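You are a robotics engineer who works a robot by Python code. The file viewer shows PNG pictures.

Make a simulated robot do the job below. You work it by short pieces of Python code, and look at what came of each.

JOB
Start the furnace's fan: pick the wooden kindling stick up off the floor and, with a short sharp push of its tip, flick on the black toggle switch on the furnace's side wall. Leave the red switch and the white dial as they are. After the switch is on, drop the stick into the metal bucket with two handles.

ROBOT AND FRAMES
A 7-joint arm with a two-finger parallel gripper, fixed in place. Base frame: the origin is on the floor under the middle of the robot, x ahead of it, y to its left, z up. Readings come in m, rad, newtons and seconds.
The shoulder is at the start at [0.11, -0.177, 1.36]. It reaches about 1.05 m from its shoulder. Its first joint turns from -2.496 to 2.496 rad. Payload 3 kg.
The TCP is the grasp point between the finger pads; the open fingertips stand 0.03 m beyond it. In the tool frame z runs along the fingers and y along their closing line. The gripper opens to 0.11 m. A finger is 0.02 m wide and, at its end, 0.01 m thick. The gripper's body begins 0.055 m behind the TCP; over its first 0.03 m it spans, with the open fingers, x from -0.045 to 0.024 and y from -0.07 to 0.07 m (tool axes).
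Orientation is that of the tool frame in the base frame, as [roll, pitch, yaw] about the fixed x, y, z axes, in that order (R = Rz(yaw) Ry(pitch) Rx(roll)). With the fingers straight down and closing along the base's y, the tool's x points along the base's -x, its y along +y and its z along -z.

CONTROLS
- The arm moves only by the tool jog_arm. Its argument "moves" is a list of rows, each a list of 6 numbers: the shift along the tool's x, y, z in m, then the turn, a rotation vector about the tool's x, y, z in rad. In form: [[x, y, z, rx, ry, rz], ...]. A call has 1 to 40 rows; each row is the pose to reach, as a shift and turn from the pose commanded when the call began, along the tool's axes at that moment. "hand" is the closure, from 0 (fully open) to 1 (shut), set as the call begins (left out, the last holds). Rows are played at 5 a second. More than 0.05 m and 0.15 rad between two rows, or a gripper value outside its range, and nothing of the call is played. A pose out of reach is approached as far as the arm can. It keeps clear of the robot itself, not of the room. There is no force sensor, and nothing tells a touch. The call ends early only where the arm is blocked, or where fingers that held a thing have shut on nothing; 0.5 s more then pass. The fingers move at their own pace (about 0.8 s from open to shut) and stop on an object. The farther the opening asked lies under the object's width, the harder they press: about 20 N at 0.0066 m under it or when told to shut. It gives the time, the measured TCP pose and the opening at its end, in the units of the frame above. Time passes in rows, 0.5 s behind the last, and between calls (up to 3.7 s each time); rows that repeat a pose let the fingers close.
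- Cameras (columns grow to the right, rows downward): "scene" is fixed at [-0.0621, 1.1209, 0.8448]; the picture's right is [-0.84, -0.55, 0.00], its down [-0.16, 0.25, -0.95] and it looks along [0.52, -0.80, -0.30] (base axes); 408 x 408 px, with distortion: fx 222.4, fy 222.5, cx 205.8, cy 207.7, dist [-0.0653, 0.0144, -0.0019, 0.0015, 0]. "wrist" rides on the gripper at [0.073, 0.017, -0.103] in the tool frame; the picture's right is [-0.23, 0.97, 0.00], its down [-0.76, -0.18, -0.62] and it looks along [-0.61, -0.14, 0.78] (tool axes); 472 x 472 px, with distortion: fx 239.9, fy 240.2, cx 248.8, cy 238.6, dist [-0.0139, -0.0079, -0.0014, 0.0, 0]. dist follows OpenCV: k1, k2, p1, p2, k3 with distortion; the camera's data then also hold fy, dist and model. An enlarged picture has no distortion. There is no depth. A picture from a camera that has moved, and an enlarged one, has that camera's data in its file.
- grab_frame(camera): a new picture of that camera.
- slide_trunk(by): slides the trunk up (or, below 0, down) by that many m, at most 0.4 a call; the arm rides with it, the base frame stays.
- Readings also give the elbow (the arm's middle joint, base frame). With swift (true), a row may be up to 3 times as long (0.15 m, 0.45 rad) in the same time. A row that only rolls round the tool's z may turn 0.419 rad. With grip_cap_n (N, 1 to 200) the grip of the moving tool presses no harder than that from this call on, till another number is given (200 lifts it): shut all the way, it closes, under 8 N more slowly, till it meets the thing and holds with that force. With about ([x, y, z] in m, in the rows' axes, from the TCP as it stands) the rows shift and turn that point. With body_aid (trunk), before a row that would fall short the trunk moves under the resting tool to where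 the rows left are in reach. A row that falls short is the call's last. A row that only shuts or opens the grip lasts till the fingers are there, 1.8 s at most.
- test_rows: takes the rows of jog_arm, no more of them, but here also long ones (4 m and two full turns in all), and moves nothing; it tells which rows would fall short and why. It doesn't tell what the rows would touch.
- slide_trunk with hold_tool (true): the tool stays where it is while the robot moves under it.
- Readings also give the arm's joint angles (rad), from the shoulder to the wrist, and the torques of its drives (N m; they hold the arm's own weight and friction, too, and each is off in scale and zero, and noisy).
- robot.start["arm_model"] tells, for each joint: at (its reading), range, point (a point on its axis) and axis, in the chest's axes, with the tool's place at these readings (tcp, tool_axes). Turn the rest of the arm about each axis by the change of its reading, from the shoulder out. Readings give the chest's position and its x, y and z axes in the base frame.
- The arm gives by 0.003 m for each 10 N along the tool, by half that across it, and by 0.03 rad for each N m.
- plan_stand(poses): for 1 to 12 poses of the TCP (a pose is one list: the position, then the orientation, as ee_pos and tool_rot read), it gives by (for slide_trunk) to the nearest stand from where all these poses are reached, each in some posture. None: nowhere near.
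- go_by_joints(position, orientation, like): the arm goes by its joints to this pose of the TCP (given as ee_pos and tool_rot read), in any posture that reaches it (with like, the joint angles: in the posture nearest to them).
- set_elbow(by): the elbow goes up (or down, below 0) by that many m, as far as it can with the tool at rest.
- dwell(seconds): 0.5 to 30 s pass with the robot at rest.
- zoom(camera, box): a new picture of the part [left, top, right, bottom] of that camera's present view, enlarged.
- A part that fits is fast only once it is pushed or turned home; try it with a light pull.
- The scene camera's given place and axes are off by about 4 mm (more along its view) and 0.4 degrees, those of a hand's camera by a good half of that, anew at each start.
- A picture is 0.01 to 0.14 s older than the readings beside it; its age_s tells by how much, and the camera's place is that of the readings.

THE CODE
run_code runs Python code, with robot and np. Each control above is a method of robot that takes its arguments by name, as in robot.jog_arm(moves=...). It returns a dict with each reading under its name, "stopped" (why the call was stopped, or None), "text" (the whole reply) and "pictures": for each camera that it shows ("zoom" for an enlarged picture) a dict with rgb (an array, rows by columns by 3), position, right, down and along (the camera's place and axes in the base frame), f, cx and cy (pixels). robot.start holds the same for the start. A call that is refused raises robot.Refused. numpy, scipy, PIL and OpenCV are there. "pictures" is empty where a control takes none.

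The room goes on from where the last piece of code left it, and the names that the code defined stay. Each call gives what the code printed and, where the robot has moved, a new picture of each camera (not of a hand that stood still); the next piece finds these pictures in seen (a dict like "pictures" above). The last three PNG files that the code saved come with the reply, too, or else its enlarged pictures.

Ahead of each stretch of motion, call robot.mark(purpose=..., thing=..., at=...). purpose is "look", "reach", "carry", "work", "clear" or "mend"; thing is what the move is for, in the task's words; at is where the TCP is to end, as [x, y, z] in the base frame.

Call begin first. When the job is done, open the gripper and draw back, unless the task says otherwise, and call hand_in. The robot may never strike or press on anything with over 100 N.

Request:
begin()

```text
The code runs in /workdir/runs/start0.
time_s: 0.0
ee_pos: [0.314, 0.4506, 1.0951]
tool_rot: [3.141, 0.001, 3.141]
gripper_width: 0.1104
joint angles: [-1.785, 0.635, 0.342, 0.023, -0.222, -0.639, 1.051]
joint torques: [-0.06, 15.85, -2.32, 4.18, -0.04, 0.15, -0.18]
elbow: [0.2063, 0.262, 1.3194]
trunk travel left (down, up): [-0.667, 0.223]
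chest position: [0.0003, 0.0008, 1.2748]
chest axes: [[1.0, 0.0002, -0.0006], [-0.0002, 1.0, -0.0009], [0.0006, 0.0009, 1.0]]
at 0 s; pictures: scene, wrist
```

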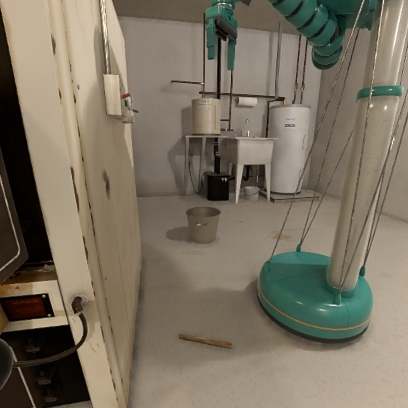

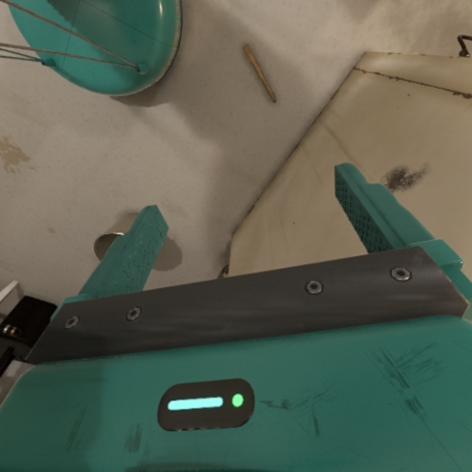

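```python
from PIL import Image
import json
s=robot.start
print({k:v for k,v in s.items() if k not in('pictures',)})
for k,p in s['pictures'].items():
    print(k,{a:b for a,b in p.items() if a!='rgb'})
z1=robot.zoom(camera='scene',box=[85,65,155,135])
z2=robot.zoom(camera='scene',box=[170,305,240,375])
z3=robot.zoom(camera='scene',box=[168,190,238,260])
for z in (z1,z2,z3):
    print({a:(b if a!='rgb' else b.shape) for a,b in z['pictures']['zoom'].items()})
```

```text
{'stopped': None, 'text': 'time_s: 0.0\nee_pos: [0.314, 0.4506, 1.0951]\ntool_rot: [3.141, 0.001, 3.141]\ngripper_width: 0.1104\njoint angles: [-1.785, 0.635, 0.342, 0.023, -0.222, -0.639, 1.051]\njoint torques: [-0.06, 15.85, -2.32, 4.18, -0.04, 0.15, -0.18]\nelbow: [0.2063, 0.262, 1.3194]\ntrunk travel left (down, up): [-0.667, 0.223]\nchest position: [0.0003, 0.0008, 1.2748]\nchest axes: [[1.0, 0.0002, -0.0006], [-0.0002, 1.0, -0.0009], [0.0006, 0.0009, 1.0]]', 'time_s': 0.0, 'ee_pos': [0.314, 0.4506, 1.0951], 'tool_rot': [3.141, 0.001, 3.141], 'gripper_width': 0.1104, 'joint angles': [-1.785, 0.635, 0.342, 0.023, -0.222, -0.639, 1.051], 'joint torques': [-0.06, 15.85, -2.32, 4.18, -0.04, 0.15, -0.18], 'elbow': [0.2063, 0.262, 1.3194], 'trunk travel left (down, up)': [-0.667, 0.223], 'chest position': [0.0003, 0.0008, 1.2748], 'chest axes': [[1.0, 0.0002, -0.0006], [-0.0002, 1.0, -0.0009], [0.0006, 0.0009, 1.0]], 'arm_model': {'at': [-1.78477, 0.63495, 0.34226, 0.02304, -0.22218, -0.63914, 1.05104], 'range': [[-2.46091, 2.46091], [-0.41888, 0.64577], [-0.62832, 0.62832], [-0.29671, 0.64577], [-2.86234, 2.86234], [-0.68068, 0.68068], [-3.00197, 3.00197]], 'point': [[0.1092, -0.1784, 0.085], [0.0879, -0.0797, -0.0717], [0.0838, 0.0417, -0.0301], [0.2048, 0.2599, 0.0449], [0.2352, 0.3131, 0.0671], [0.3131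, 0.4492, 0.0163], [0.3132, 0.4493, -0.0437]], 'axis': [[0.0006, 0.0009, -1.0], [2.9316, 0.6371, 0.0023], [-0.1382, 0.6427, -1.8889], [3.536, -1.6762, -0.829], [0.4668, 0.816, 0.341], [2.6041, -1.4895, 0.0], [0.0005, 0.001, -1.0]], 'slides': [False, False, False, False, False, False, False], 'tcp': [0.3132, 0.4494, -0.1787], 'tool_axes': [[-1.0, -0.0002, -0.0005], [-0.0002, 1.0, 0.001], [0.0005, 0.001, -1.0]]}}
scene {'position': array([-0.0621,  1.1209,  0.8448]), 'right': array([-0.8373, -0.5468,  0.    ]), 'down': array([-0.1637,  0.2507, -0.9541]), 'along': array([ 0.5217, -0.7989, -0.2994]), 'f': 222.4, 'cx': 205.8, 'cy': 207.7, 'fy': 222.5, 'dist': array([-0.0653,  0.0144, -0.0019,  0.0015,  0.    ]), 'model': 'radial', 'age_s': 0.06}
wrist {'position': array([0.2401, 0.4691, 1.1968]), 'right': array([ 2.271e-01,  9.739e-01, -5.000e-04]), 'down': array([ 0.7624, -0.1774,  0.6224]), 'along': array([ 0.606 , -0.1417, -0.7827]), 'f': 239.9, 'cx': 248.8, 'cy': 238.6, 'fy': 240.2, 'dist': array([-0.0139, -0.0079, -0.0014,  0.    ,  0.    ]), 'model': 'radial', 'age_s': 0.028}
{'position': array([-0.0621,  1.1209,  0.8448]), 'right': array([-0.8373, -0.5468,  0.    ]), 'down': array([-0.1637,  0.2507, -0.9541]), 'along': array([ 0.5217, -0.7989, -0.2994]), 'f': 1209.8, 'cx': 687.0, 'cy': 806.8, 'age_s': 0.06, 'rgb': (408, 408, 3)}
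{'position': array([-0.0621,  1.1209,  0.8448]), 'right': array([-0.8373, -0.5468,  0.    ]), 'down': array([-0.1637,  0.2507, -0.9541]), 'along': array([ 0.5217, -0.7989, -0.2994]), 'f': 1199.9, 'cx': 209.6, 'cy': -532.7, 'age_s': 0.06, 'rgb': (408, 408, 3)}
{'position': array([-0.0621,  1.1209,  0.8448]), 'right': array([-0.8373, -0.5468,  0.    ]), 'down': array([-0.1637,  0.2507, -0.9541]), 'along': array([ 0.5217, -0.7989, -0.2994]), 'f': 1288.5, 'cx': 220.5, 'cy': 102.5, 'age_s': 0.06, 'rgb': (408, 408, 3)}
at 0 s; pictures: 002_zoom.png, 003_zoom.png, 004_zoom.png
```

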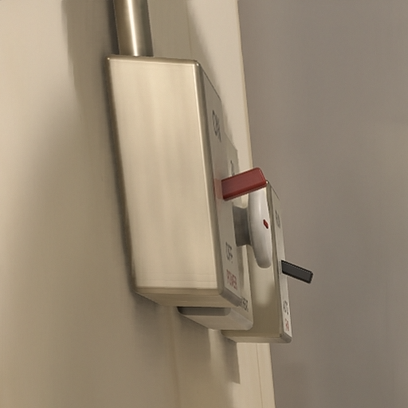

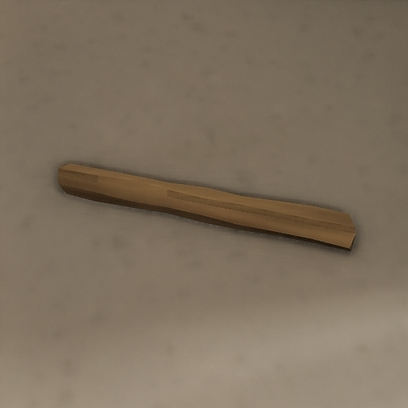

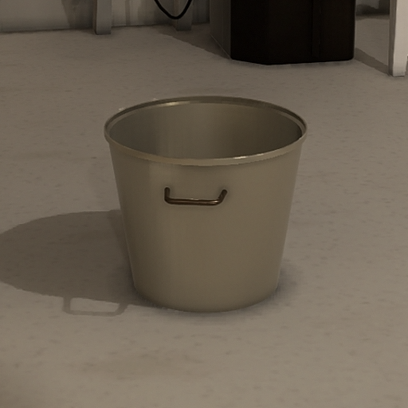

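```python
import cv2
from scipy.spatial.transform import Rotation as Rot
def ray(p,u,v):
    fx=p['f'];fy=p.get('fy',fx)
    if 'dist' in p and p['dist'] is not None:
        K=np.array([[fx,0,p['cx']],[0,fy,p['cy']],[0,0,1.]])
        x,y=cv2.undistortPoints(np.array([[[u,v]]],float),K,np.array(p['dist'],float))[0,0]
    else:
        x=(u-p['cx'])/fx;y=(v-p['cy'])/fy
    d=x*np.array(p['right'])+y*np.array(p['down'])+np.array(p['along'])
    return np.array(p['position']),d/np.linalg.norm(d)
def onz(p,u,v,z=0):
    o,d=ray(p,u,v);return o+d*(z-o[2])/d[2]
def proj(p,X):
    X=np.array(X,float)-np.array(p['position'])
    c=np.array([X@p['right'],X@p['down'],X@p['along']])
    fx=p['f'];fy=p.get('fy',fx)
    K=np.array([[fx,0,p['cx']],[0,fy,p['cy']],[0,0,1.]])
    dist=np.array(p['dist'],float) if 'dist' in p else np.zeros(5)
    return cv2.projectPoints(c[None],np.zeros(3),np.zeros(3),K,dist)[0][0,0]
def tri(rs):
    A=np.zeros((3,3));b=np.zeros(3)
    for o,d in rs:
        M=np.eye(3)-np.outer(d,d);A+=M;b+=M@o
    X=np.linalg.solve(A,b)
    return X,[float(np.linalg.norm(np.cross(X-o,d))) for o,d in rs]
np.set_printoptions(precision=4,suppress=True)
Zsw=z1['pictures']['zoom'];Zst=z2['pictures']['zoom'];Zb=z3['pictures']['zoom']
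S0=s['pictures']['scene'];W0=s['pictures']['wrist']
print('stick',onz(Zst,60,178,0.01),onz(Zst,354,232,0.01))
print('stick w',onz(W0,246,45,0.01),onz(W0,275,101,0.01))
print('bucket bottom front',onz(Zb,205,312),onz(Zb,133,283),onz(Zb,280,283))
print('furnace floor',onz(S0,141,262),onz(S0,128,400),onz(W0,365,53),onz(W0,232,236))
z4=robot.zoom(camera='wrist',box=[220,33,300,113])
z5=robot.zoom(camera='scene',box=[180,90,320,230])
z6=robot.zoom(camera='wrist',box=[80,190,200,310])
Image.fromarray(S0['rgb']).resize((1224,1224),Image.LANCZOS).save('a.png')
Image.fromarray(np.hstack([z4['pictures']['zoom']['rgb'],z6['pictures']['zoom']['rgb']])).save('b.png')
Image.fromarray(z5['pictures']['zoom']['rgb']).resize((816,816),Image.LANCZOS).save('c.png')
```

```text
stick [0.4488 0.5587 0.01  ] [0.2292 0.4724 0.01  ]
stick w [0.2245 0.4609 0.01  ] [0.4407 0.5389 0.01  ]
bucket bottom front [ 0.8768 -0.276   0.    ] [ 1.0218 -0.2966 -0.    ] [ 0.8355 -0.4183  0.    ]
furnace floor [1.0874 0.2121 0.    ] [0.4295 0.8574 0.    ] [0.3534 0.9179 0.    ] [1.1222 0.1538 0.    ]
at 0 s; pictures: a.png, b.png, c.png
```

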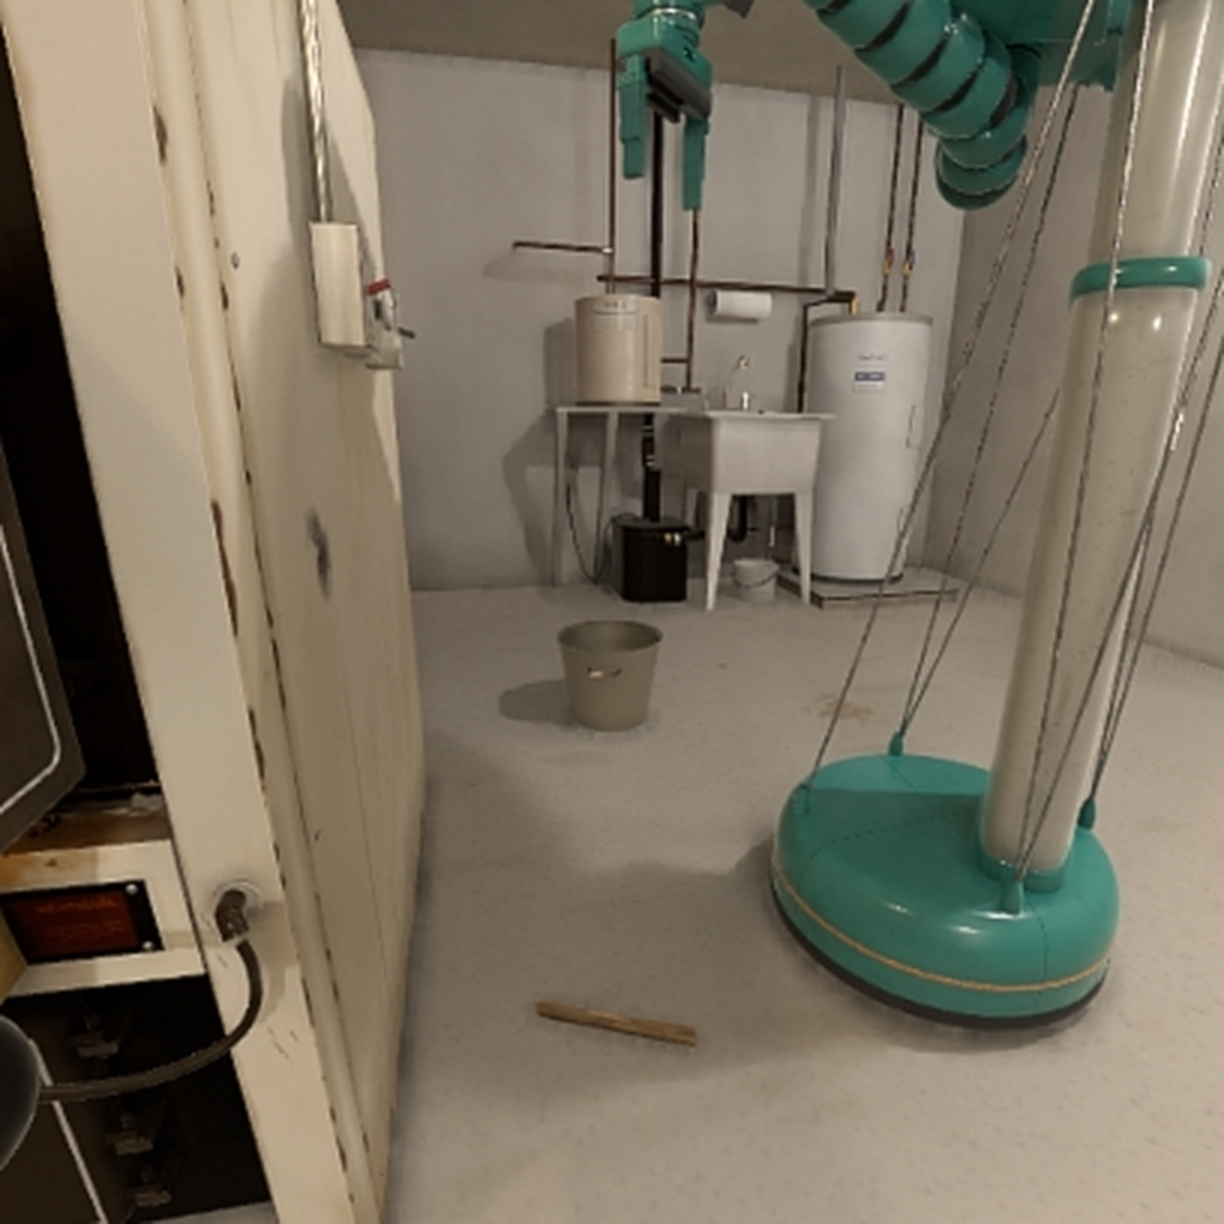

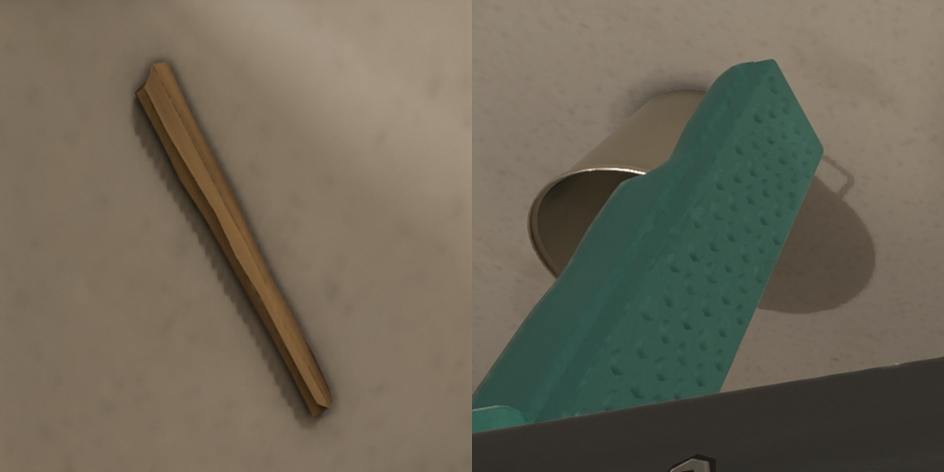

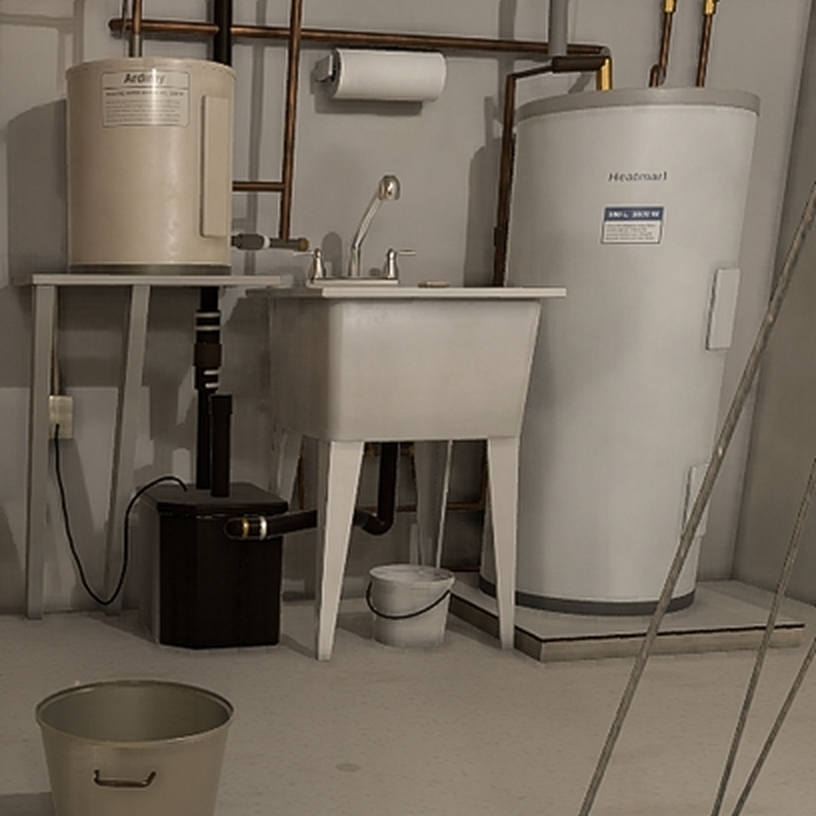

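```python
Zw=z4['pictures']['zoom']
for nm,(u,v) in dict(thickR=(163,63),thickL=(136,92),tipR=(331,404),tipL=(311,415)).items():
    print(nm,onz(Zw,u,v,0.01))
nin=np.array([0.705,0.709,0]);nin/=np.linalg.norm(nin)
def onwall(p,u,v,D):
    o,d=ray(p,u,v);return o+d*(D-o@nin)/(d@nin)
for D in (0.90,0.91,0.92):
    print(D,'redbox back',onwall(Zsw,135,289,D),onwall(Zsw,108,58,D),'blackbox back',onwall(Zsw,222,333,D))
def Rtool(az,elev):
    # stick (tool -x) points along azimuth az, elevation elev
    h=np.array([np.cos(az),np.sin(az),0]);up=np.array([0,0,1.])
    x=-(h*np.cos(elev)+up*np.sin(elev)); z=h*np.sin(elev)-up*np.cos(elev)
    return np.column_stack([x,np.cross(z,x),z])
def eul(R): return Rot.from_matrix(R).as_euler('xyz')
def pose(p,R): return [float(a) for a in list(p)+list(eul(R))]
g=pose([0.275,0.482,0.032],Rtool(np.radians(20.5),0))
f=pose([0.55,0.55,0.78],Rtool(np.radians(45),np.radians(78)))
f0=pose([0.40,0.42,0.78],Rtool(np.radians(45),np.radians(78)))
b=pose([0.9,-0.35,0.36],Rtool(np.radians(-12),np.radians(0)))
b2=pose([0.9,-0.35,0.36],Rtool(np.radians(-12),np.radians(-30)))
for P in ([g],[f],[f0],[b],[b2],[g,f0,f,b]):
    print(robot.plan_stand(poses=P)['text'])
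# bucket rim
for z in (0.2,0.22,0.24,0.26):
    pts=np.array([onz(Zb,u,v,z) for u,v in [(105,130),(307,128),(205,96),(200,163)]])
    print(z,pts[:2].mean(0),np.linalg.norm(pts[0]-pts[1]),pts[2:].mean(0),np.linalg.norm(pts[2]-pts[3]))
```

```text
thickR [0.2207 0.4678 0.01  ]
thickL [0.2313 0.4466 0.01  ]
tipR [0.4436 0.5456 0.01  ]
tipL [0.4474 0.5296 0.01  ]
0.9 redbox back [0.5944 0.6782 0.9183] [0.5984 0.6742 1.0326] blackbox back [0.8222 0.4517 0.9171]
0.91 redbox back [0.6384 0.6485 0.9232] [0.6427 0.6442 1.0452] blackbox back [0.8816 0.4067 0.922 ]
0.92 redbox back [0.6825 0.6188 0.9281] [0.687  0.6142 1.0578] blackbox back [0.9409 0.3618 0.9269]
by: None
by: -0.4
by: -0.1
by: None
by: None
by: None
0.2 [ 1.0043 -0.4712  0.2   ] 0.31692102686674745 [ 1.0147 -0.4767  0.2   ] 0.3306880390588061
0.22 [ 0.9712 -0.4218  0.22  ] 0.30709097020214604 [ 0.9813 -0.4272  0.22  ] 0.3204309658870072
0.24 [ 0.9381 -0.3724  0.24  ] 0.2972609135375447 [ 0.9479 -0.3776  0.24  ] 0.31017389271520807
0.26 [ 0.9051 -0.323   0.26  ] 0.28743085687294306 [ 0.9145 -0.3281  0.26  ] 0.2999168195434086
at 0 s; pictures: scene, wrist
```

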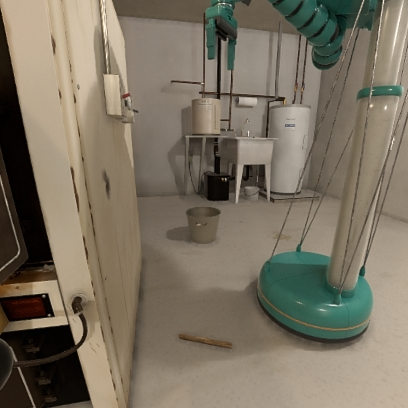

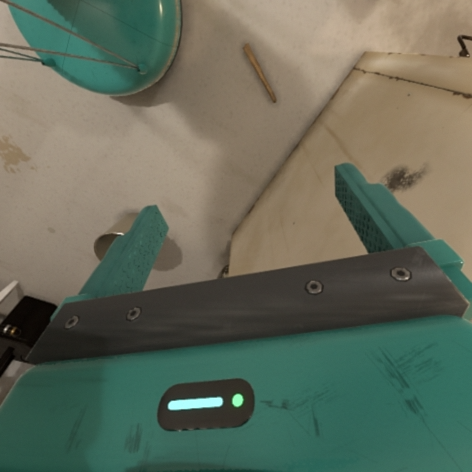

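```python
def cur(r): return np.array(r['ee_pos']),Rot.from_euler('xyz',r['tool_rot']).as_matrix()
def row(p0,R0,p,R): return [float(a) for a in list(R0.T@(np.array(p)-p0))+list(Rot.from_matrix(R0.T@R).as_rotvec())]
p0,R0=cur(s)
Rg=Rtool(np.radians(20.5),0)
print(robot.test_rows(moves=[row(p0,R0,[0.275,0.48,0.032],Rg)])['text'])
for az in (20.5,200.5):
  for el in (-20,-10,0,10,20):
    out=[]
    for lean in (0,10,20,30):
        h=np.array([np.cos(np.radians(20.5)),np.sin(np.radians(20.5)),0])
        R=Rot.from_rotvec(h*np.radians(lean)).as_matrix()@Rtool(np.radians(az),np.radians(el))
        out.append(robot.plan_stand(poses=[pose([0.275,0.478,0.032],R)])['by'])
    print(az,el,out)
```

```text
would fall short: row 1 (row 1: the arm can't take that pose from this posture; short by 0.748 m and 0.244 rad; no clear posture reaches the last pose from here; with body_aid the robot looks for a place from which the rows are in reach)
20.5 -20 [None, None, None, None]
20.5 -10 [None, None, None, None]
20.5 0 [None, None, None, None]
20.5 10 [None, None, None, -0.6]
20.5 20 [None, None, -0.6, -0.6]
200.5 -20 [None, None, -0.6, -0.6]
200.5 -10 [None, None, None, None]
200.5 0 [None, None, None, None]
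200.5 10 [None, None, None, None]
200.5 20 [None, None, None, None]
at 0 s; pictures: scene, wrist
```

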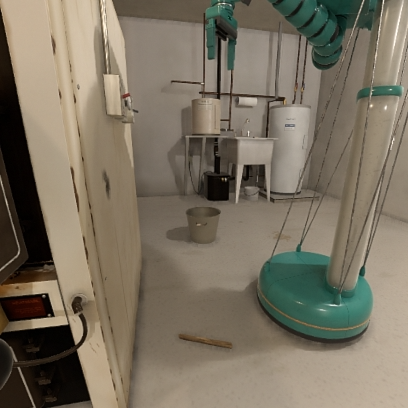

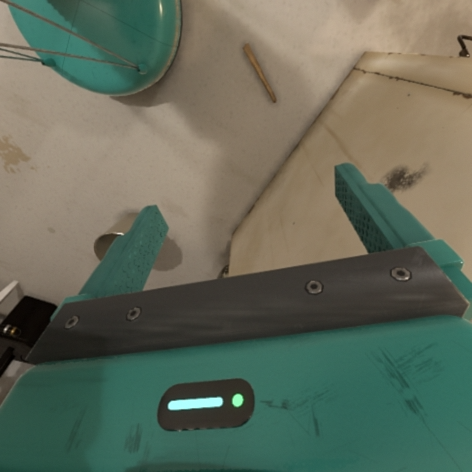

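```python
from scipy.optimize import least_squares
am=s['arm_model']
Q0=np.array(am['at']);RNG=np.array(am['range']);PT=np.array(am['point']);AX=np.array(am['axis'])
def fk(q,full=False):
    R=np.eye(3);t=np.zeros(3);pts=[]
    for i in range(7):
        pts.append(R@PT[i]+t)
        Ri=Rot.from_rotvec(AX[i]*(q[i]-Q0[i])).as_matrix()
        t=R@(PT[i]-Ri@PT[i])+t;R=R@Ri
    p=R@np.array(am['tcp'])+t;Rt=R@np.array(am['tool_axes']).T
    return (p,Rt,np.array(pts)) if full else (p,Rt)
def ik(p,R,cz,q0=Q0,m=0.01):
    def res(q):
        a,B=fk(q);return np.r_[a+[0,0,cz]-p,0.3*Rot.from_matrix(B.T@R).as_rotvec(),1e-3*(q-q0)]
    r=least_squares(res,np.clip(q0,RNG[:,0]+m+1e-4,RNG[:,1]-m-1e-4),bounds=(RNG[:,0]+m,RNG[:,1]-m))
    return r.x,np.linalg.norm(r.fun[:3]),np.linalg.norm(r.fun[3:6])/0.3
czmin=1.2748-0.667
for el in (0,5,10,15,20):
    R=Rtool(np.radians(20.5),np.radians(el))
    print(el,[robot.plan_stand(poses=[pose([0.275,0.478,0.032+dz],R)])['by'] for dz in (0.02,0.035,0.05,0.066,0.08,0.1)],ik(np.array([0.275,0.478,0.032]),R,czmin))
for el in (0,20,40,60):
    R=Rtool(np.radians(-12),np.radians(el))
    print('bucket',el,[robot.plan_stand(poses=[pose([x,-0.35,0.36],R)])['by'] for x in (0.8,0.85,0.9,0.95)])
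```

```text
0 [None, None, None, None, None, None] (array([-1.4234,  0.3472,  0.0478,  0.1253,  0.0472, -0.4938,  0.9818]), np.float64(0.03501184954482046), np.float64(0.06400506467584098))
5 [None, None, None, None, None, None] (array([-1.4489,  0.3447,  0.0433,  0.1254, -0.0289, -0.4802,  1.0193]), np.float64(0.029250126084486325), np.float64(0.05201590065784334))
10 [None, None, None, None, None, None] (array([-1.4758,  0.3416,  0.0386,  0.125 , -0.1094, -0.4664,  1.063 ]), np.float64(0.024300340571757898), np.float64(0.04206474110772287))
15 [None, None, None, None, None, -0.6] (array([-1.5037,  0.3378,  0.0338,  0.1239, -0.1948, -0.4526,  1.1137]), np.float64(0.020286260369506887), np.float64(0.03426181132406534))
20 [None, None, None, None, None, -0.6] (array([-1.5324,  0.3333,  0.0288,  0.1222, -0.2853, -0.4391,  1.1719]), np.float64(0.017330509245277747), np.float64(0.02867461753770465))
bucket 0 [None, None, None, None]
bucket 20 [-0.6, -0.6, None, None]
bucket 40 [-0.5, -0.6, -0.6, None]
bucket 60 [-0.5, -0.6, -0.6, -0.6]
at 0 s; pictures: scene, wrist
```

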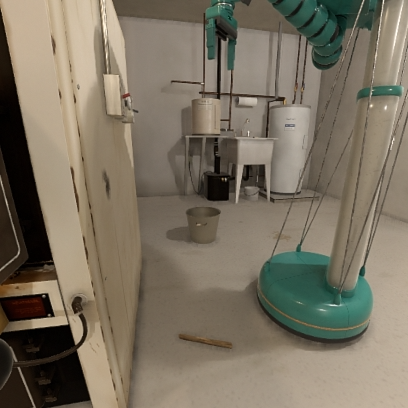

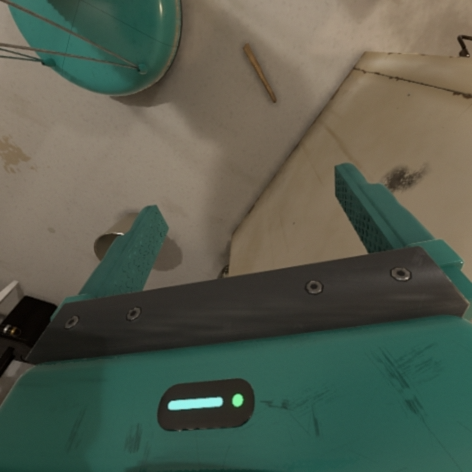

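```python
L=0.065
N=np.round(np.linalg.norm(AX,axis=1)).astype(int);U=AX/np.linalg.norm(AX,axis=1)[:,None]
d=np.array([0,0,-1.]);HP=[]
for i in range(7):
    ds=[]
    for k in range(N[i]):
        if N[i]>1: d=Rot.from_rotvec(U[i]*Q0[i]).apply(d)
        ds.append(d)
    pts=[PT[i]]
    for k in range(N[i]-2,-1,-1): pts.insert(0,pts[0]-L*ds[k])
    if i: print(i,'gap',pts[0]-PT[i-1],np.linalg.norm(pts[0]-PT[i-1]),'dir',(pts[0]-PT[i-1])/np.linalg.norm(pts[0]-PT[i-1]),dprev)
    dprev=d
    HP+= [(i,p) for p in pts]
def fk(q,full=False):
    R=np.eye(3);t=np.zeros(3);pts=[]
    Rs=[Rot.from_rotvec(U[i]*(q[i]-Q0[i])).as_matrix() for i in range(7)]
    for i,P in HP:
        pts.append(R@P+t);Ri=Rs[i]
        t=R@(P-Ri@P)+t;R=R@Ri
    p=R@np.array(am['tcp'])+t;Rt=R@np.array(am['tool_axes']).T
    return (p,Rt,np.array(pts)) if full else (p,Rt)
az=np.radians(20.3);h=np.array([np.cos(az),np.sin(az),0])
A=np.array([0.226,0.459,0.0])
def Rgr(el,lean,az=az):
    h=np.array([np.cos(az),np.sin(az),0])
    return Rot.from_rotvec(h*np.radians(lean)).as_matrix()@Rtool(az,np.radians(el))
for sdist in (0.025,0.04):
  for el in (0,10,15,20,25,30):
    out=[]
    for lean in (0,5,10,15):
        R=Rgr(el,lean);p=A+h*sdist+[0,0,0.012]-R[:,2]*0.022
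        q,e,er=ik(p,R,czmin)
        out.append((round(e,4),robot.plan_stand(poses=[pose(p+[0,0,0.066],R)])['by']))
    print(sdist,el,out)
```

```text
1 gap [ 0.0001  0.0004 -0.0851] 0.0851048005539713 dir [ 0.0013  0.0044 -1.    ] [ 0.  0. -1.]
2 gap [-0.0131  0.0602  0.0215] 0.06528330857836537 dir [-0.2002  0.9227  0.3294] [-0.2016  0.923   0.3279]
3 gap [0.0305 0.0556 0.017 ] 0.06560900742429696 dir [0.4646 0.847  0.2584] [0.4616 0.8498 0.2545]
4 gap [0.0304 0.0532 0.0222] 0.06517085238049289 dir [0.4665 0.8163 0.3406] [0.466  0.8167 0.3403]
5 gap [0.0278 0.0483 0.02  ] 0.05925492425907444 dir [0.4698 0.8154 0.3383] [0.466  0.8167 0.3403]
6 gap [ 0.0001  0.0001 -0.06  ] 0.060000166666435185 dir [ 0.0017  0.0017 -1.    ] [-0.0005  0.0011 -1.    ]
0.025 0 [(np.float64(0.0168), None), (np.float64(0.0058), None), (np.float64(0.0), -0.6), (np.float64(0.0), -0.6)]
0.025 10 [(np.float64(0.0041), None), (np.float64(0.0), -0.6), (np.float64(0.0), -0.6), (np.float64(0.0), -0.6)]
0.025 15 [(np.float64(0.0), -0.6), (np.float64(0.0), -0.6), (np.float64(0.0), -0.6), (np.float64(0.0), -0.6)]
0.025 20 [(np.float64(0.0), -0.6), (np.float64(0.0), -0.6), (np.float64(0.0), -0.6), (np.float64(0.0), -0.6)]
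0.025 25 [(np.float64(0.0), -0.6), (np.float64(0.0), -0.6), (np.float64(0.0), -0.6), (np.float64(0.0), -0.6)]
0.025 30 [(np.float64(0.0), -0.6), (np.float64(0.0), -0.6), (np.float64(0.0), -0.6), (np.float64(0.0), -0.6)]
0.04 0 [(np.float64(0.0219), None), (np.float64(0.0111), None), (np.float64(0.0008), -0.6), (np.float64(0.0), -0.6)]
0.04 10 [(np.float64(0.0088), None), (np.float64(0.0), -0.6), (np.float64(0.0), -0.6), (np.float64(0.0), -0.6)]
0.04 15 [(np.float64(0.0037), None), (np.float64(0.0), -0.6), (np.float64(0.0), -0.6), (np.float64(0.0), -0.6)]
0.04 20 [(np.float64(0.0), -0.6), (np.float64(0.0), -0.6), (np.float64(0.0), -0.6), (np.float64(0.0), -0.6)]
0.04 25 [(np.float64(0.0), -0.6), (np.float64(0.0), -0.6), (np.float64(0.0), -0.6), (np.float64(0.0), -0.6)]
0.04 30 [(np.float64(0.0), -0.6), (np.float64(0.0), -0.6), (np.float64(0.0), -0.6), (np.float64(0.0), -0.6)]
at 0 s; pictures: scene, wrist
```

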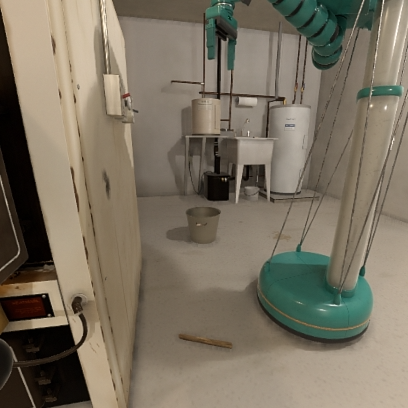

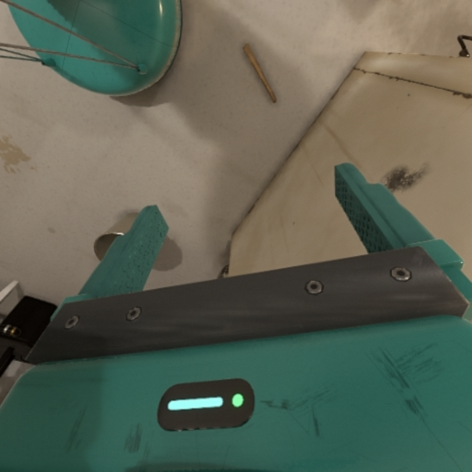

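```python
from scipy.spatial.transform import Slerp
def rows_to(r,p1,R1,step=0.04,astep=0.12,via=None,nmin=2):
    p0,R0=cur(r);p1=np.array(p1,float)
    ctrl=np.array([p0]+([np.array(v,float) for v in via] if via else [])+[p1])
    def bez(t):
        c=ctrl.copy()
        while len(c)>1:c=c[:-1]*(1-t)+c[1:]*t
        return c[0]
    T=np.linspace(0,1,400);P=np.array([bez(t) for t in T]);S=np.r_[0,np.cumsum(np.linalg.norm(np.diff(P,axis=0),axis=1))]+T*1e-9
    rv=Rot.from_matrix(R0.T@R1).as_rotvec()
    for n in range(nmin,200):
        w=np.ones(n)
        if n>=3:w[0]=0.55;w[-1]=0.45
        if n>=7:w[0]=0.4;w[1]=0.8;w[-2]=0.7;w[-1]=0.35
        w/=w.sum()
        if w.max()*S[-1]<=step and w.max()*np.linalg.norm(rv)<=astep:break
    out=[]
    for u in np.cumsum(w):
        out.append([float(a) for a in list(R0.T@(bez(np.interp(u*S[-1],S,T))-p0))+list(rv*u)])
    return out
Rg=Rgr(20,3);pg=A+h*0.04+[0,0,0.012]-Rg[:,2]*0.022
pre=pg-Rg[:,2]*0.0+[0,0,0.13]
rw=rows_to(s,pre+[0,0,0.667],Rg)
t=robot.test_rows(moves=rw)['text'];print(len(rw),t,pre)
if 'would fall short' not in t:
    robot.mark(purpose='reach',thing='wooden kindling stick',at=[float(a) for a in pg])
    r=robot.jog_arm(moves=rw,hand=0.35);print(r['text'])
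```

```text
9 every row is in reach [0.2568 0.4693 0.1626]
time_s: 2.9
ee_pos: [0.2576, 0.4691, 0.8293]
tool_rot: [3.094, 0.346, -2.806]
gripper_width: 0.0718
joint angles: [-2.224, 0.471, 0.501, -0.035, -0.12, -0.365, 0.941]
joint torques: [-0.31, 12.21, 1.96, 4.44, -0.48, 0.26, -0.22]
elbow: [0.1057, 0.2439, 1.1254]
joints allow a turn about the tool's z of: [1.92, -4.363]
trunk travel left (down, up): [-0.667, 0.223]
chest position: [0.0004, -0.0002, 1.2772]
chest axes: [[1.0, 0.0, -0.0001], [0.0, 1.0, -0.0008], [0.0001, 0.0008, 1.0]]
at 3 s; pictures: scene, wrist
```

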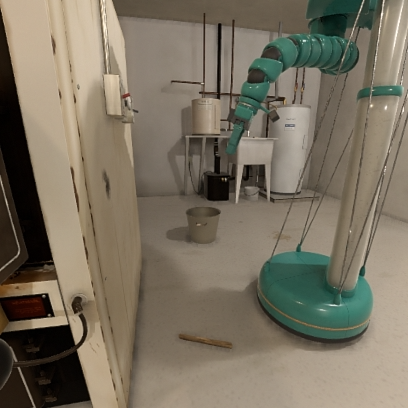

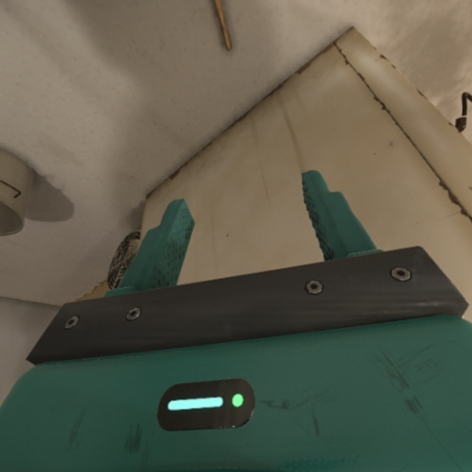

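```python
W1=seen['wrist'];S1=seen['scene']
zb1=robot.zoom(camera='wrist',box=[0,135,110,245])['pictures']['zoom']
zg1=robot.zoom(camera='scene',box=[210,80,290,160])['pictures']['zoom']
print(fk(np.array(r['joint angles']))[0]+r['chest position'])
r=robot.slide_trunk(by=-0.4);print(r['text'])
W2=robot.grab_frame(camera='wrist')['pictures']['wrist']
r=robot.slide_trunk(by=-0.267);print(r['text'])
Image.fromarray(zb1['rgb']).save('a.png');Image.fromarray(zg1['rgb']).save('b.png');Image.fromarray(W2['rgb']).save('c.png')
```

```text
[0.2553 0.4664 0.8289]
time_s: 8.0
ee_pos: [0.2574, 0.4684, 0.4303]
tool_rot: [3.094, 0.346, -2.806]
gripper_width: 0.0718
joint angles: [-2.232, 0.476, 0.508, -0.035, -0.129, -0.367, 0.935]
joint torques: [0.62, 12.35, 1.46, 4.22, -0.44, 0.31, -0.15]
elbow: [0.1018, 0.2439, 0.728]
trunk travel left (down, up): [-0.267, 0.623]
chest position: [-0.0004, 0.0016, 0.8731]
chest axes: [[1.0, 0.0, -0.0001], [0.0, 1.0, -0.0008], [0.0001, 0.0008, 1.0]]
time_s: 11.5
ee_pos: [0.2563, 0.4693, 0.1634]
tool_rot: [3.094, 0.346, -2.808]
gripper_width: 0.0718
joint angles: [-2.222, 0.469, 0.501, -0.033, -0.117, -0.367, 0.941]
joint torques: [-0.47, 12.89, 1.82, 4.97, -0.49, 0.24, -0.19]
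elbow: [0.1058, 0.2435, 0.4624]
trunk travel left (down, up): [0.0, 0.89]
chest position: [0.0005, 0.0006, 0.6102]
chest axes: [[1.0, 0.0, -0.0001], [0.0, 1.0, -0.0008], [0.0001, 0.0008, 1.0]]
at 11 s; pictures: scene, wrist, a.png, b.png, c.png
```

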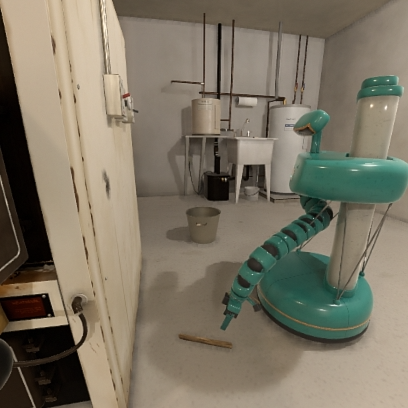

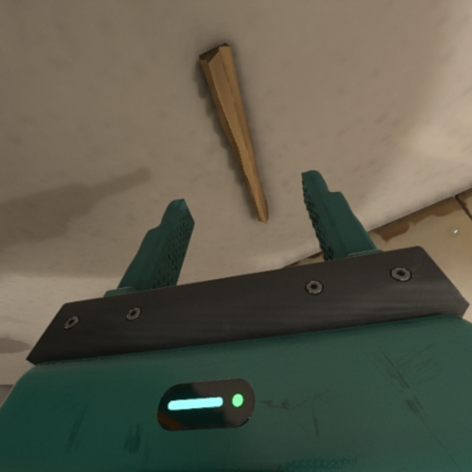

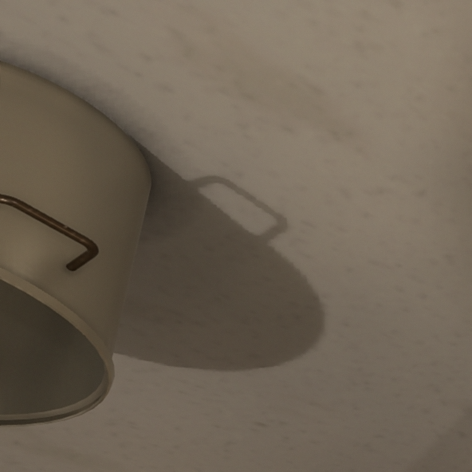

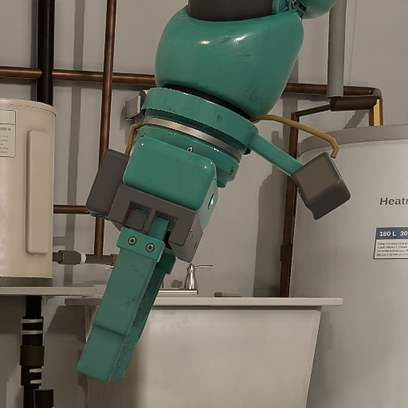

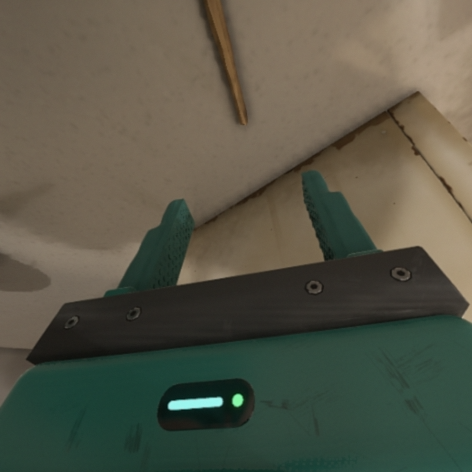

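```python
W3=seen['wrist'];r3=r
za=robot.zoom(camera='wrist',box=[178,35,268,125])['pictures']['zoom']
zb=robot.zoom(camera='wrist',box=[215,155,295,235])['pictures']['zoom']
zc=robot.zoom(camera='scene',box=[175,290,245,360])['pictures']['zoom']
def big(p,n,k=2): 
    im=Image.fromarray(p['rgb']);im.resize((im.width*k,im.height*k),Image.LANCZOS).save(n)
big(za,'a.png');big(zb,'b.png');big(zc,'c.png')
```

```text
at 11 s; pictures: a.png, b.png, c.png
```

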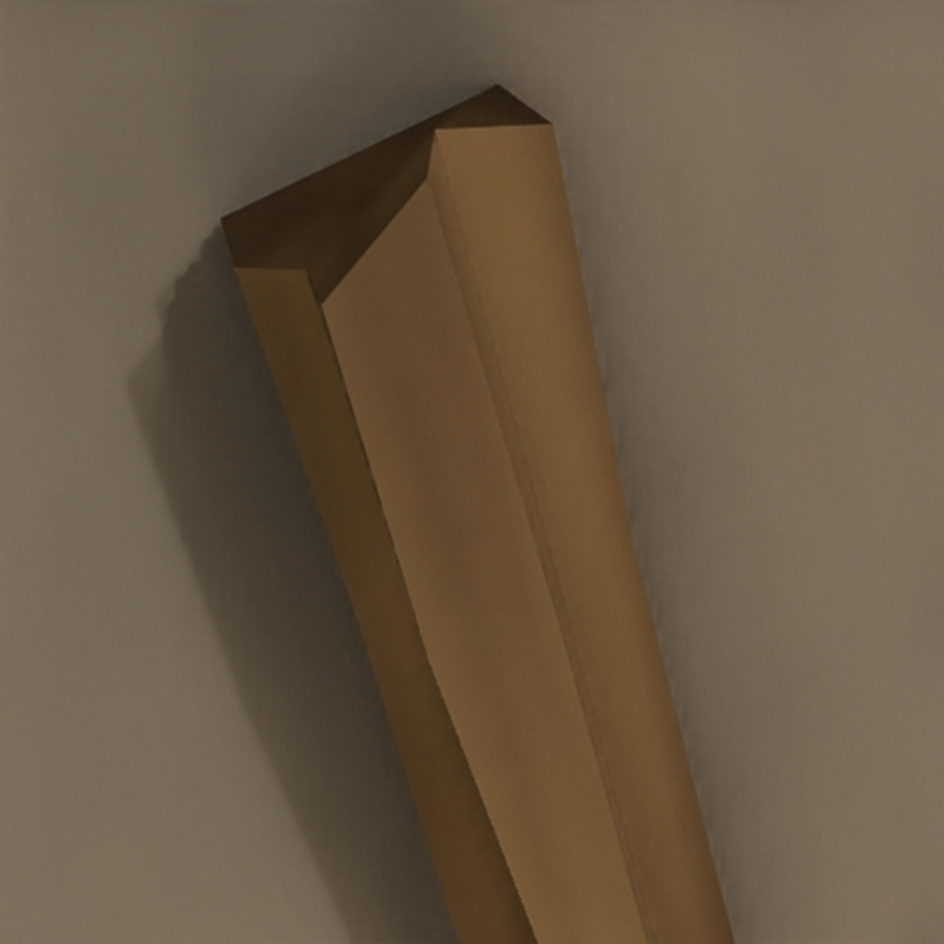

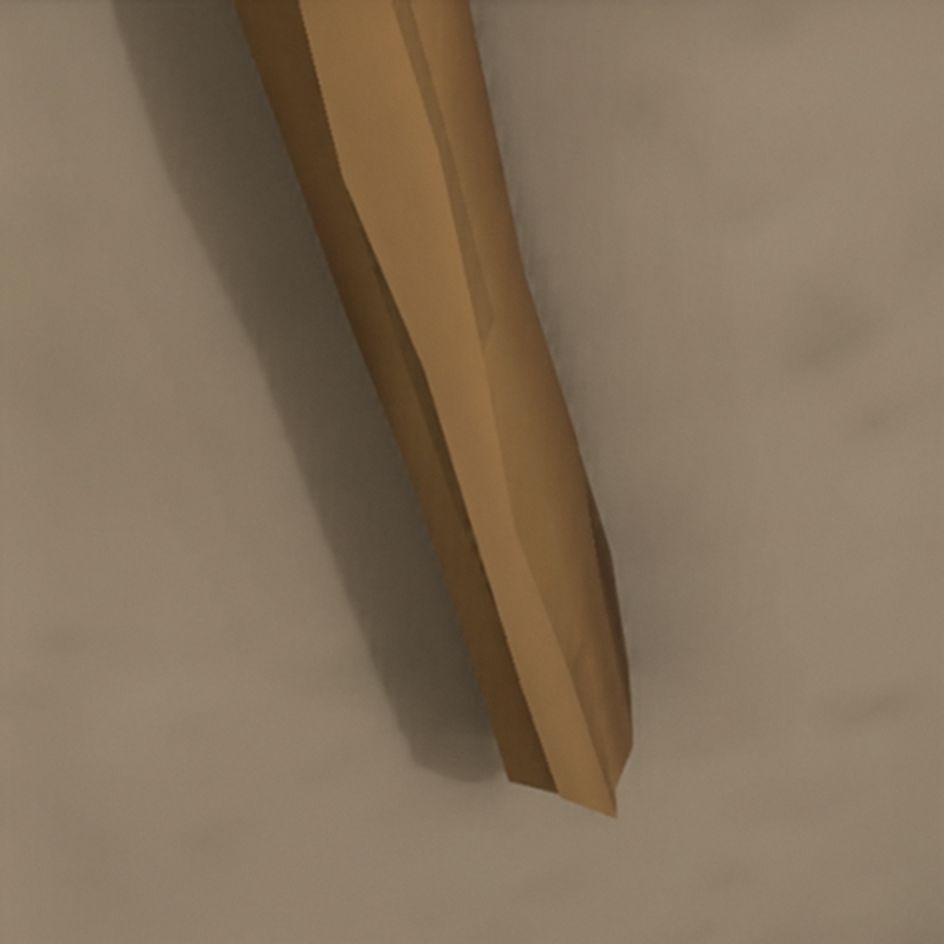

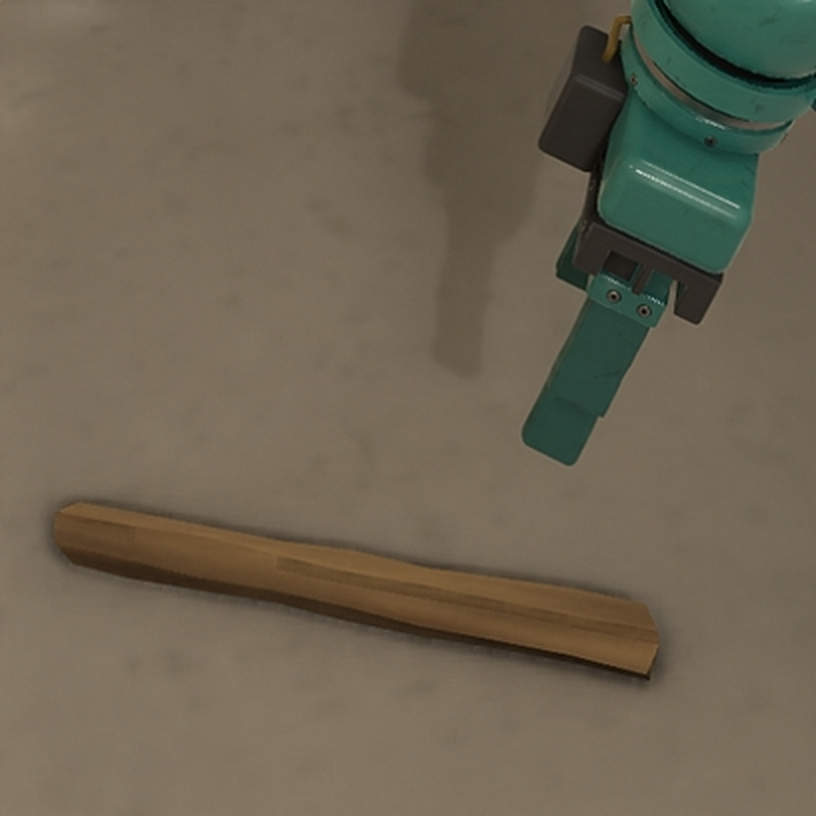

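```python
def rb(p,u,v,k=2): return ray(p,(u+0.5)/k-0.5,(v+0.5)/k-0.5)
def oz(rr,z): o,d=rr;return o+d*(z-o[2])/d[2]
for a,b in [((497,85),(649,679)),((553,124),(648,673)),((437,129),(659,640)),((428,178),(657,629)),((322,303),(646,603))]:
    print(tri([rb(za,*a),rb(zc,*b)]))
for a,b in [((616,818),(55,512)),((558,794),(76,502)),((632,745),(55,541))]:
    print(tri([rb(zb,*a),rb(zc,*b)]))
print('floor corners',oz(rb(za,497,85),0),oz(rb(za,220,218),0.002))
for z in (0.008,):
    E=[(oz(rb(za,235,268),z),oz(rb(za,553,124),z)),(oz(rb(za,365,650),z),oz(rb(za,645,580),z)),(oz(rb(za,455,940),z),oz(rb(za,720,880),z)),(oz(rb(zb,250,40),z),oz(rb(zb,472,0),z)),(oz(rb(zb,508,780),z+.004),oz(rb(zb,632,745),z+.004))]
    for a,b in E: print(a,b,(a+b)/2,(b-a)@np.array([-h[1],h[0],0]),((a+b)/2-A)@np.array([-h[1],h[0],0]),((a+b)/2-A)@h)
p0,R0=cur(r)
for x in (-0.01,0.01):
    print('finger corner',proj(zc,p0+R0@[x,0.0359+0.01,0.03])*2+0.5, proj(W3,p0+R0@[x,0.0359,0.03]),proj(W3,p0+R0@[x,-0.0359,0.03]))
```

```text
(array([ 0.2323,  0.4679, -0.0162]), [0.0011308392963367952, 0.0011308392963367802])
(array([ 0.2315,  0.4719, -0.0083]), [0.0006738828687451975, 0.0006738828687452685])
(array([ 0.2314,  0.4621, -0.002 ]), [0.0013243917670103715, 0.0013243917670103765])
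(array([0.2331, 0.4612, 0.0017]), [0.0010421535363710971, 0.0010421535363711704])
(array([0.2423, 0.4529, 0.001 ]), [0.0007316073976926944, 0.0007316073976926648])
(array([0.4607, 0.548 , 0.0059]), [0.001919285366776211, 0.0019192853667763438])
(array([0.4571, 0.5391, 0.0046]), [0.0015895768341559423, 0.0015895768341558456])
(array([ 0.4582,  0.5515, -0.0047]), [0.0016587122542410823, 0.0016587122542409268])
floor corners [0.2261 0.4664 0.    ] [0.236 0.445 0.002]
[0.2371 0.446  0.008 ] [0.2256 0.4701 0.008 ] [0.2313 0.4581 0.008 ] 0.026564933224799157 -0.0027337534714754388 0.00467171598809101
[0.265  0.4562 0.008 ] [0.2574 0.4804 0.008 ] [0.2612 0.4683 0.008 ] 0.025293292366814903 -0.0034907235209073978 0.036227793490913915
[0.2916 0.4651 0.008 ] [0.284  0.4904 0.008 ] [0.2878 0.4778 0.008 ] 0.02640282676564419 -0.0038601719773312983 0.06448713988849816
[0.3318 0.484  0.008 ] [0.3264 0.5053 0.008 ] [0.3291 0.4946 0.008 ] 0.02186405226564141 -0.0023414224054718533 0.10903853045195332
[0.4464 0.5284 0.012 ] [0.4393 0.544  0.012 ] [0.4428 0.5362 0.012 ] 0.01707326445133156 -0.002799434019703667 0.2301723736863394
finger corner [533.1937 419.7496] [307.6473 205.0463] [200.8054 226.2801]
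finger corner [585.6336 445.6775] [304.9415 176.082 ] [189.6936 200.9291]
at 11 s; pictures: none, as the robot has not moved
```

```python
hy=np.array([-h[1],h[0],0])
for Z,a,b in [(za,(497,85),(649,679)),(za,(553,124),(648,673)),(za,(437,129),(659,640)),(za,(428,178),(657,629)),(za,(322,303),(646,603)),(zb,(616,818),(55,512)),(zb,(558,794),(76,502)),(zb,(632,745),(55,541))]:
    X,e=tri([rb(Z,*a),rb(zc,b[0]+11,b[1]-20)]);print(X,'along %.4f side %.4f'%((X-A)@h,(X-A)@hy),round(e[0],4))
zf=robot.zoom(camera='wrist',box=[150,120,350,320])['pictures']['zoom']
im=cv2.resize(zf['rgb'],None,fx=2,fy=2,interpolation=cv2.INTER_CUBIC)
for sy in (-1,1):
  for x in (-0.01,0.01):
    for y in (0.0359,0.0459):
        u=proj(zf,p0+R0@[x,sy*y,0.03])*2+0.5;cv2.circle(im,(int(u[0]),int(u[1])),3,(255,0,0),-1)
Image.fromarray(im).save('a.png')
```

```text
[ 0.2287  0.4669 -0.0047] along 0.0052 side 0.0065 0.0011
[0.2279 0.4707 0.0029] along 0.0059 side 0.0103 0.0007
[0.2276 0.4613 0.0096] along 0.0023 side 0.0016 0.0013
[0.2292 0.4605 0.0134] along 0.0035 side 0.0003 0.0011
[0.238  0.4525 0.0132] along 0.0090 side -0.0102 0.001
[0.4564 0.5449 0.0122] along 0.2459 side 0.0007 0.0008
[0.4527 0.5361 0.0111] along 0.2394 side -0.0063 0.0011
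[0.4539 0.5484 0.0017] along 0.2448 side 0.0048 0.001
at 11 s; pictures: a.png
```

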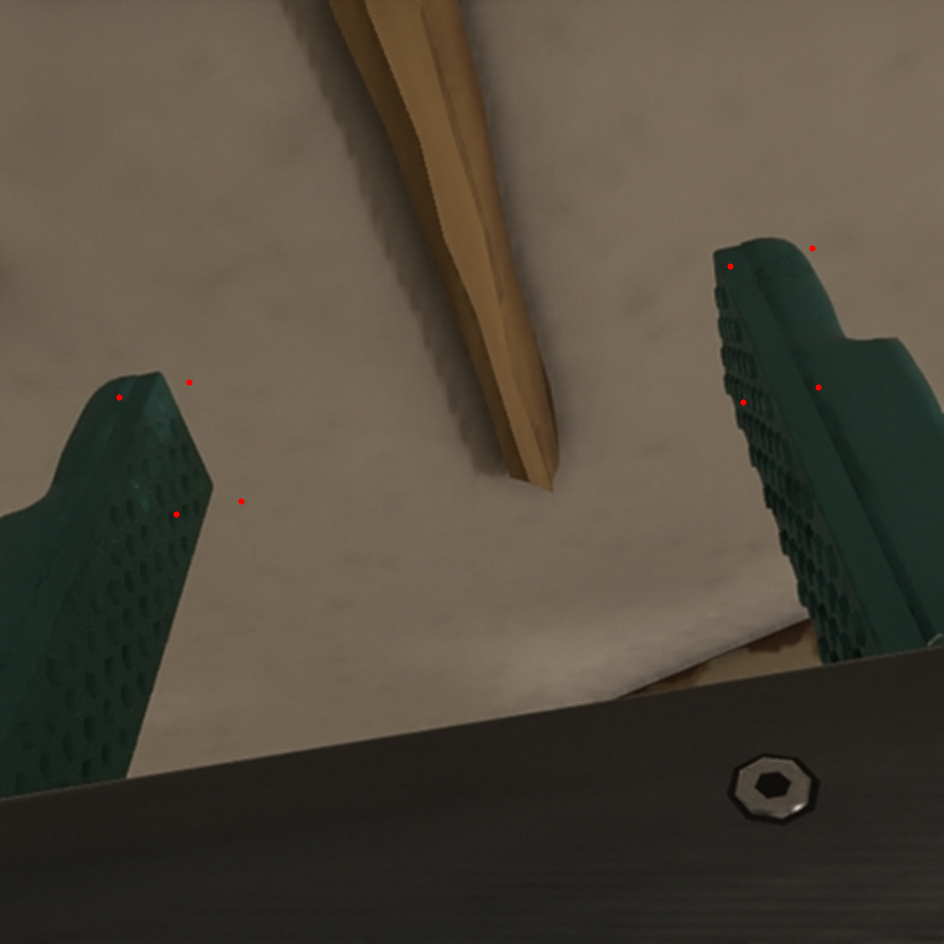

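```python
Rg=Rgr(20,3)
ft=A+h*0.044+hy*(-0.0005)+[0,0,0.006]   # middle of the fingertips' edge
pg=ft-Rg[:,2]*0.03
rw=rows_to(r,pg,Rg,step=0.03)
t=robot.test_rows(moves=rw)['text'];print(len(rw),t,pg)
if 'would fall short' not in t:
    robot.mark(purpose='reach',thing='wooden kindling stick',at=[float(a) for a in pg])
    r=robot.jog_arm(moves=rw,hand=0.56);print(r['text'])
    zc2=robot.zoom(camera='scene',box=[175,300,245,370])['pictures']['zoom'];big(zc2,'a.png')
```

```text
6 every row is in reach [0.2583 0.4689 0.0342]
time_s: 15.1
ee_pos: [0.2603, 0.4692, 0.0343]
tool_rot: [3.083, 0.351, -2.805]
gripper_width: 0.0479
joint angles: [-1.77, 0.419, 0.197, -0.049, -0.208, -0.29, 1.176]
joint torques: [0.19, 17.4, 1.61, 3.89, -0.43, 0.32, -0.14]
elbow: [0.1369, 0.2565, 0.3742]
joints allow a turn about the tool's z of: [0.0, -4.363]
trunk travel left (down, up): [0.0, 0.89]
chest position: [0.0006, 0.0006, 0.6097]
chest axes: [[1.0, 0.0, -0.0003], [0.0, 1.0, -0.0008], [0.0003, 0.0008, 1.0]]
at 15 s; pictures: scene, wrist, a.png
```

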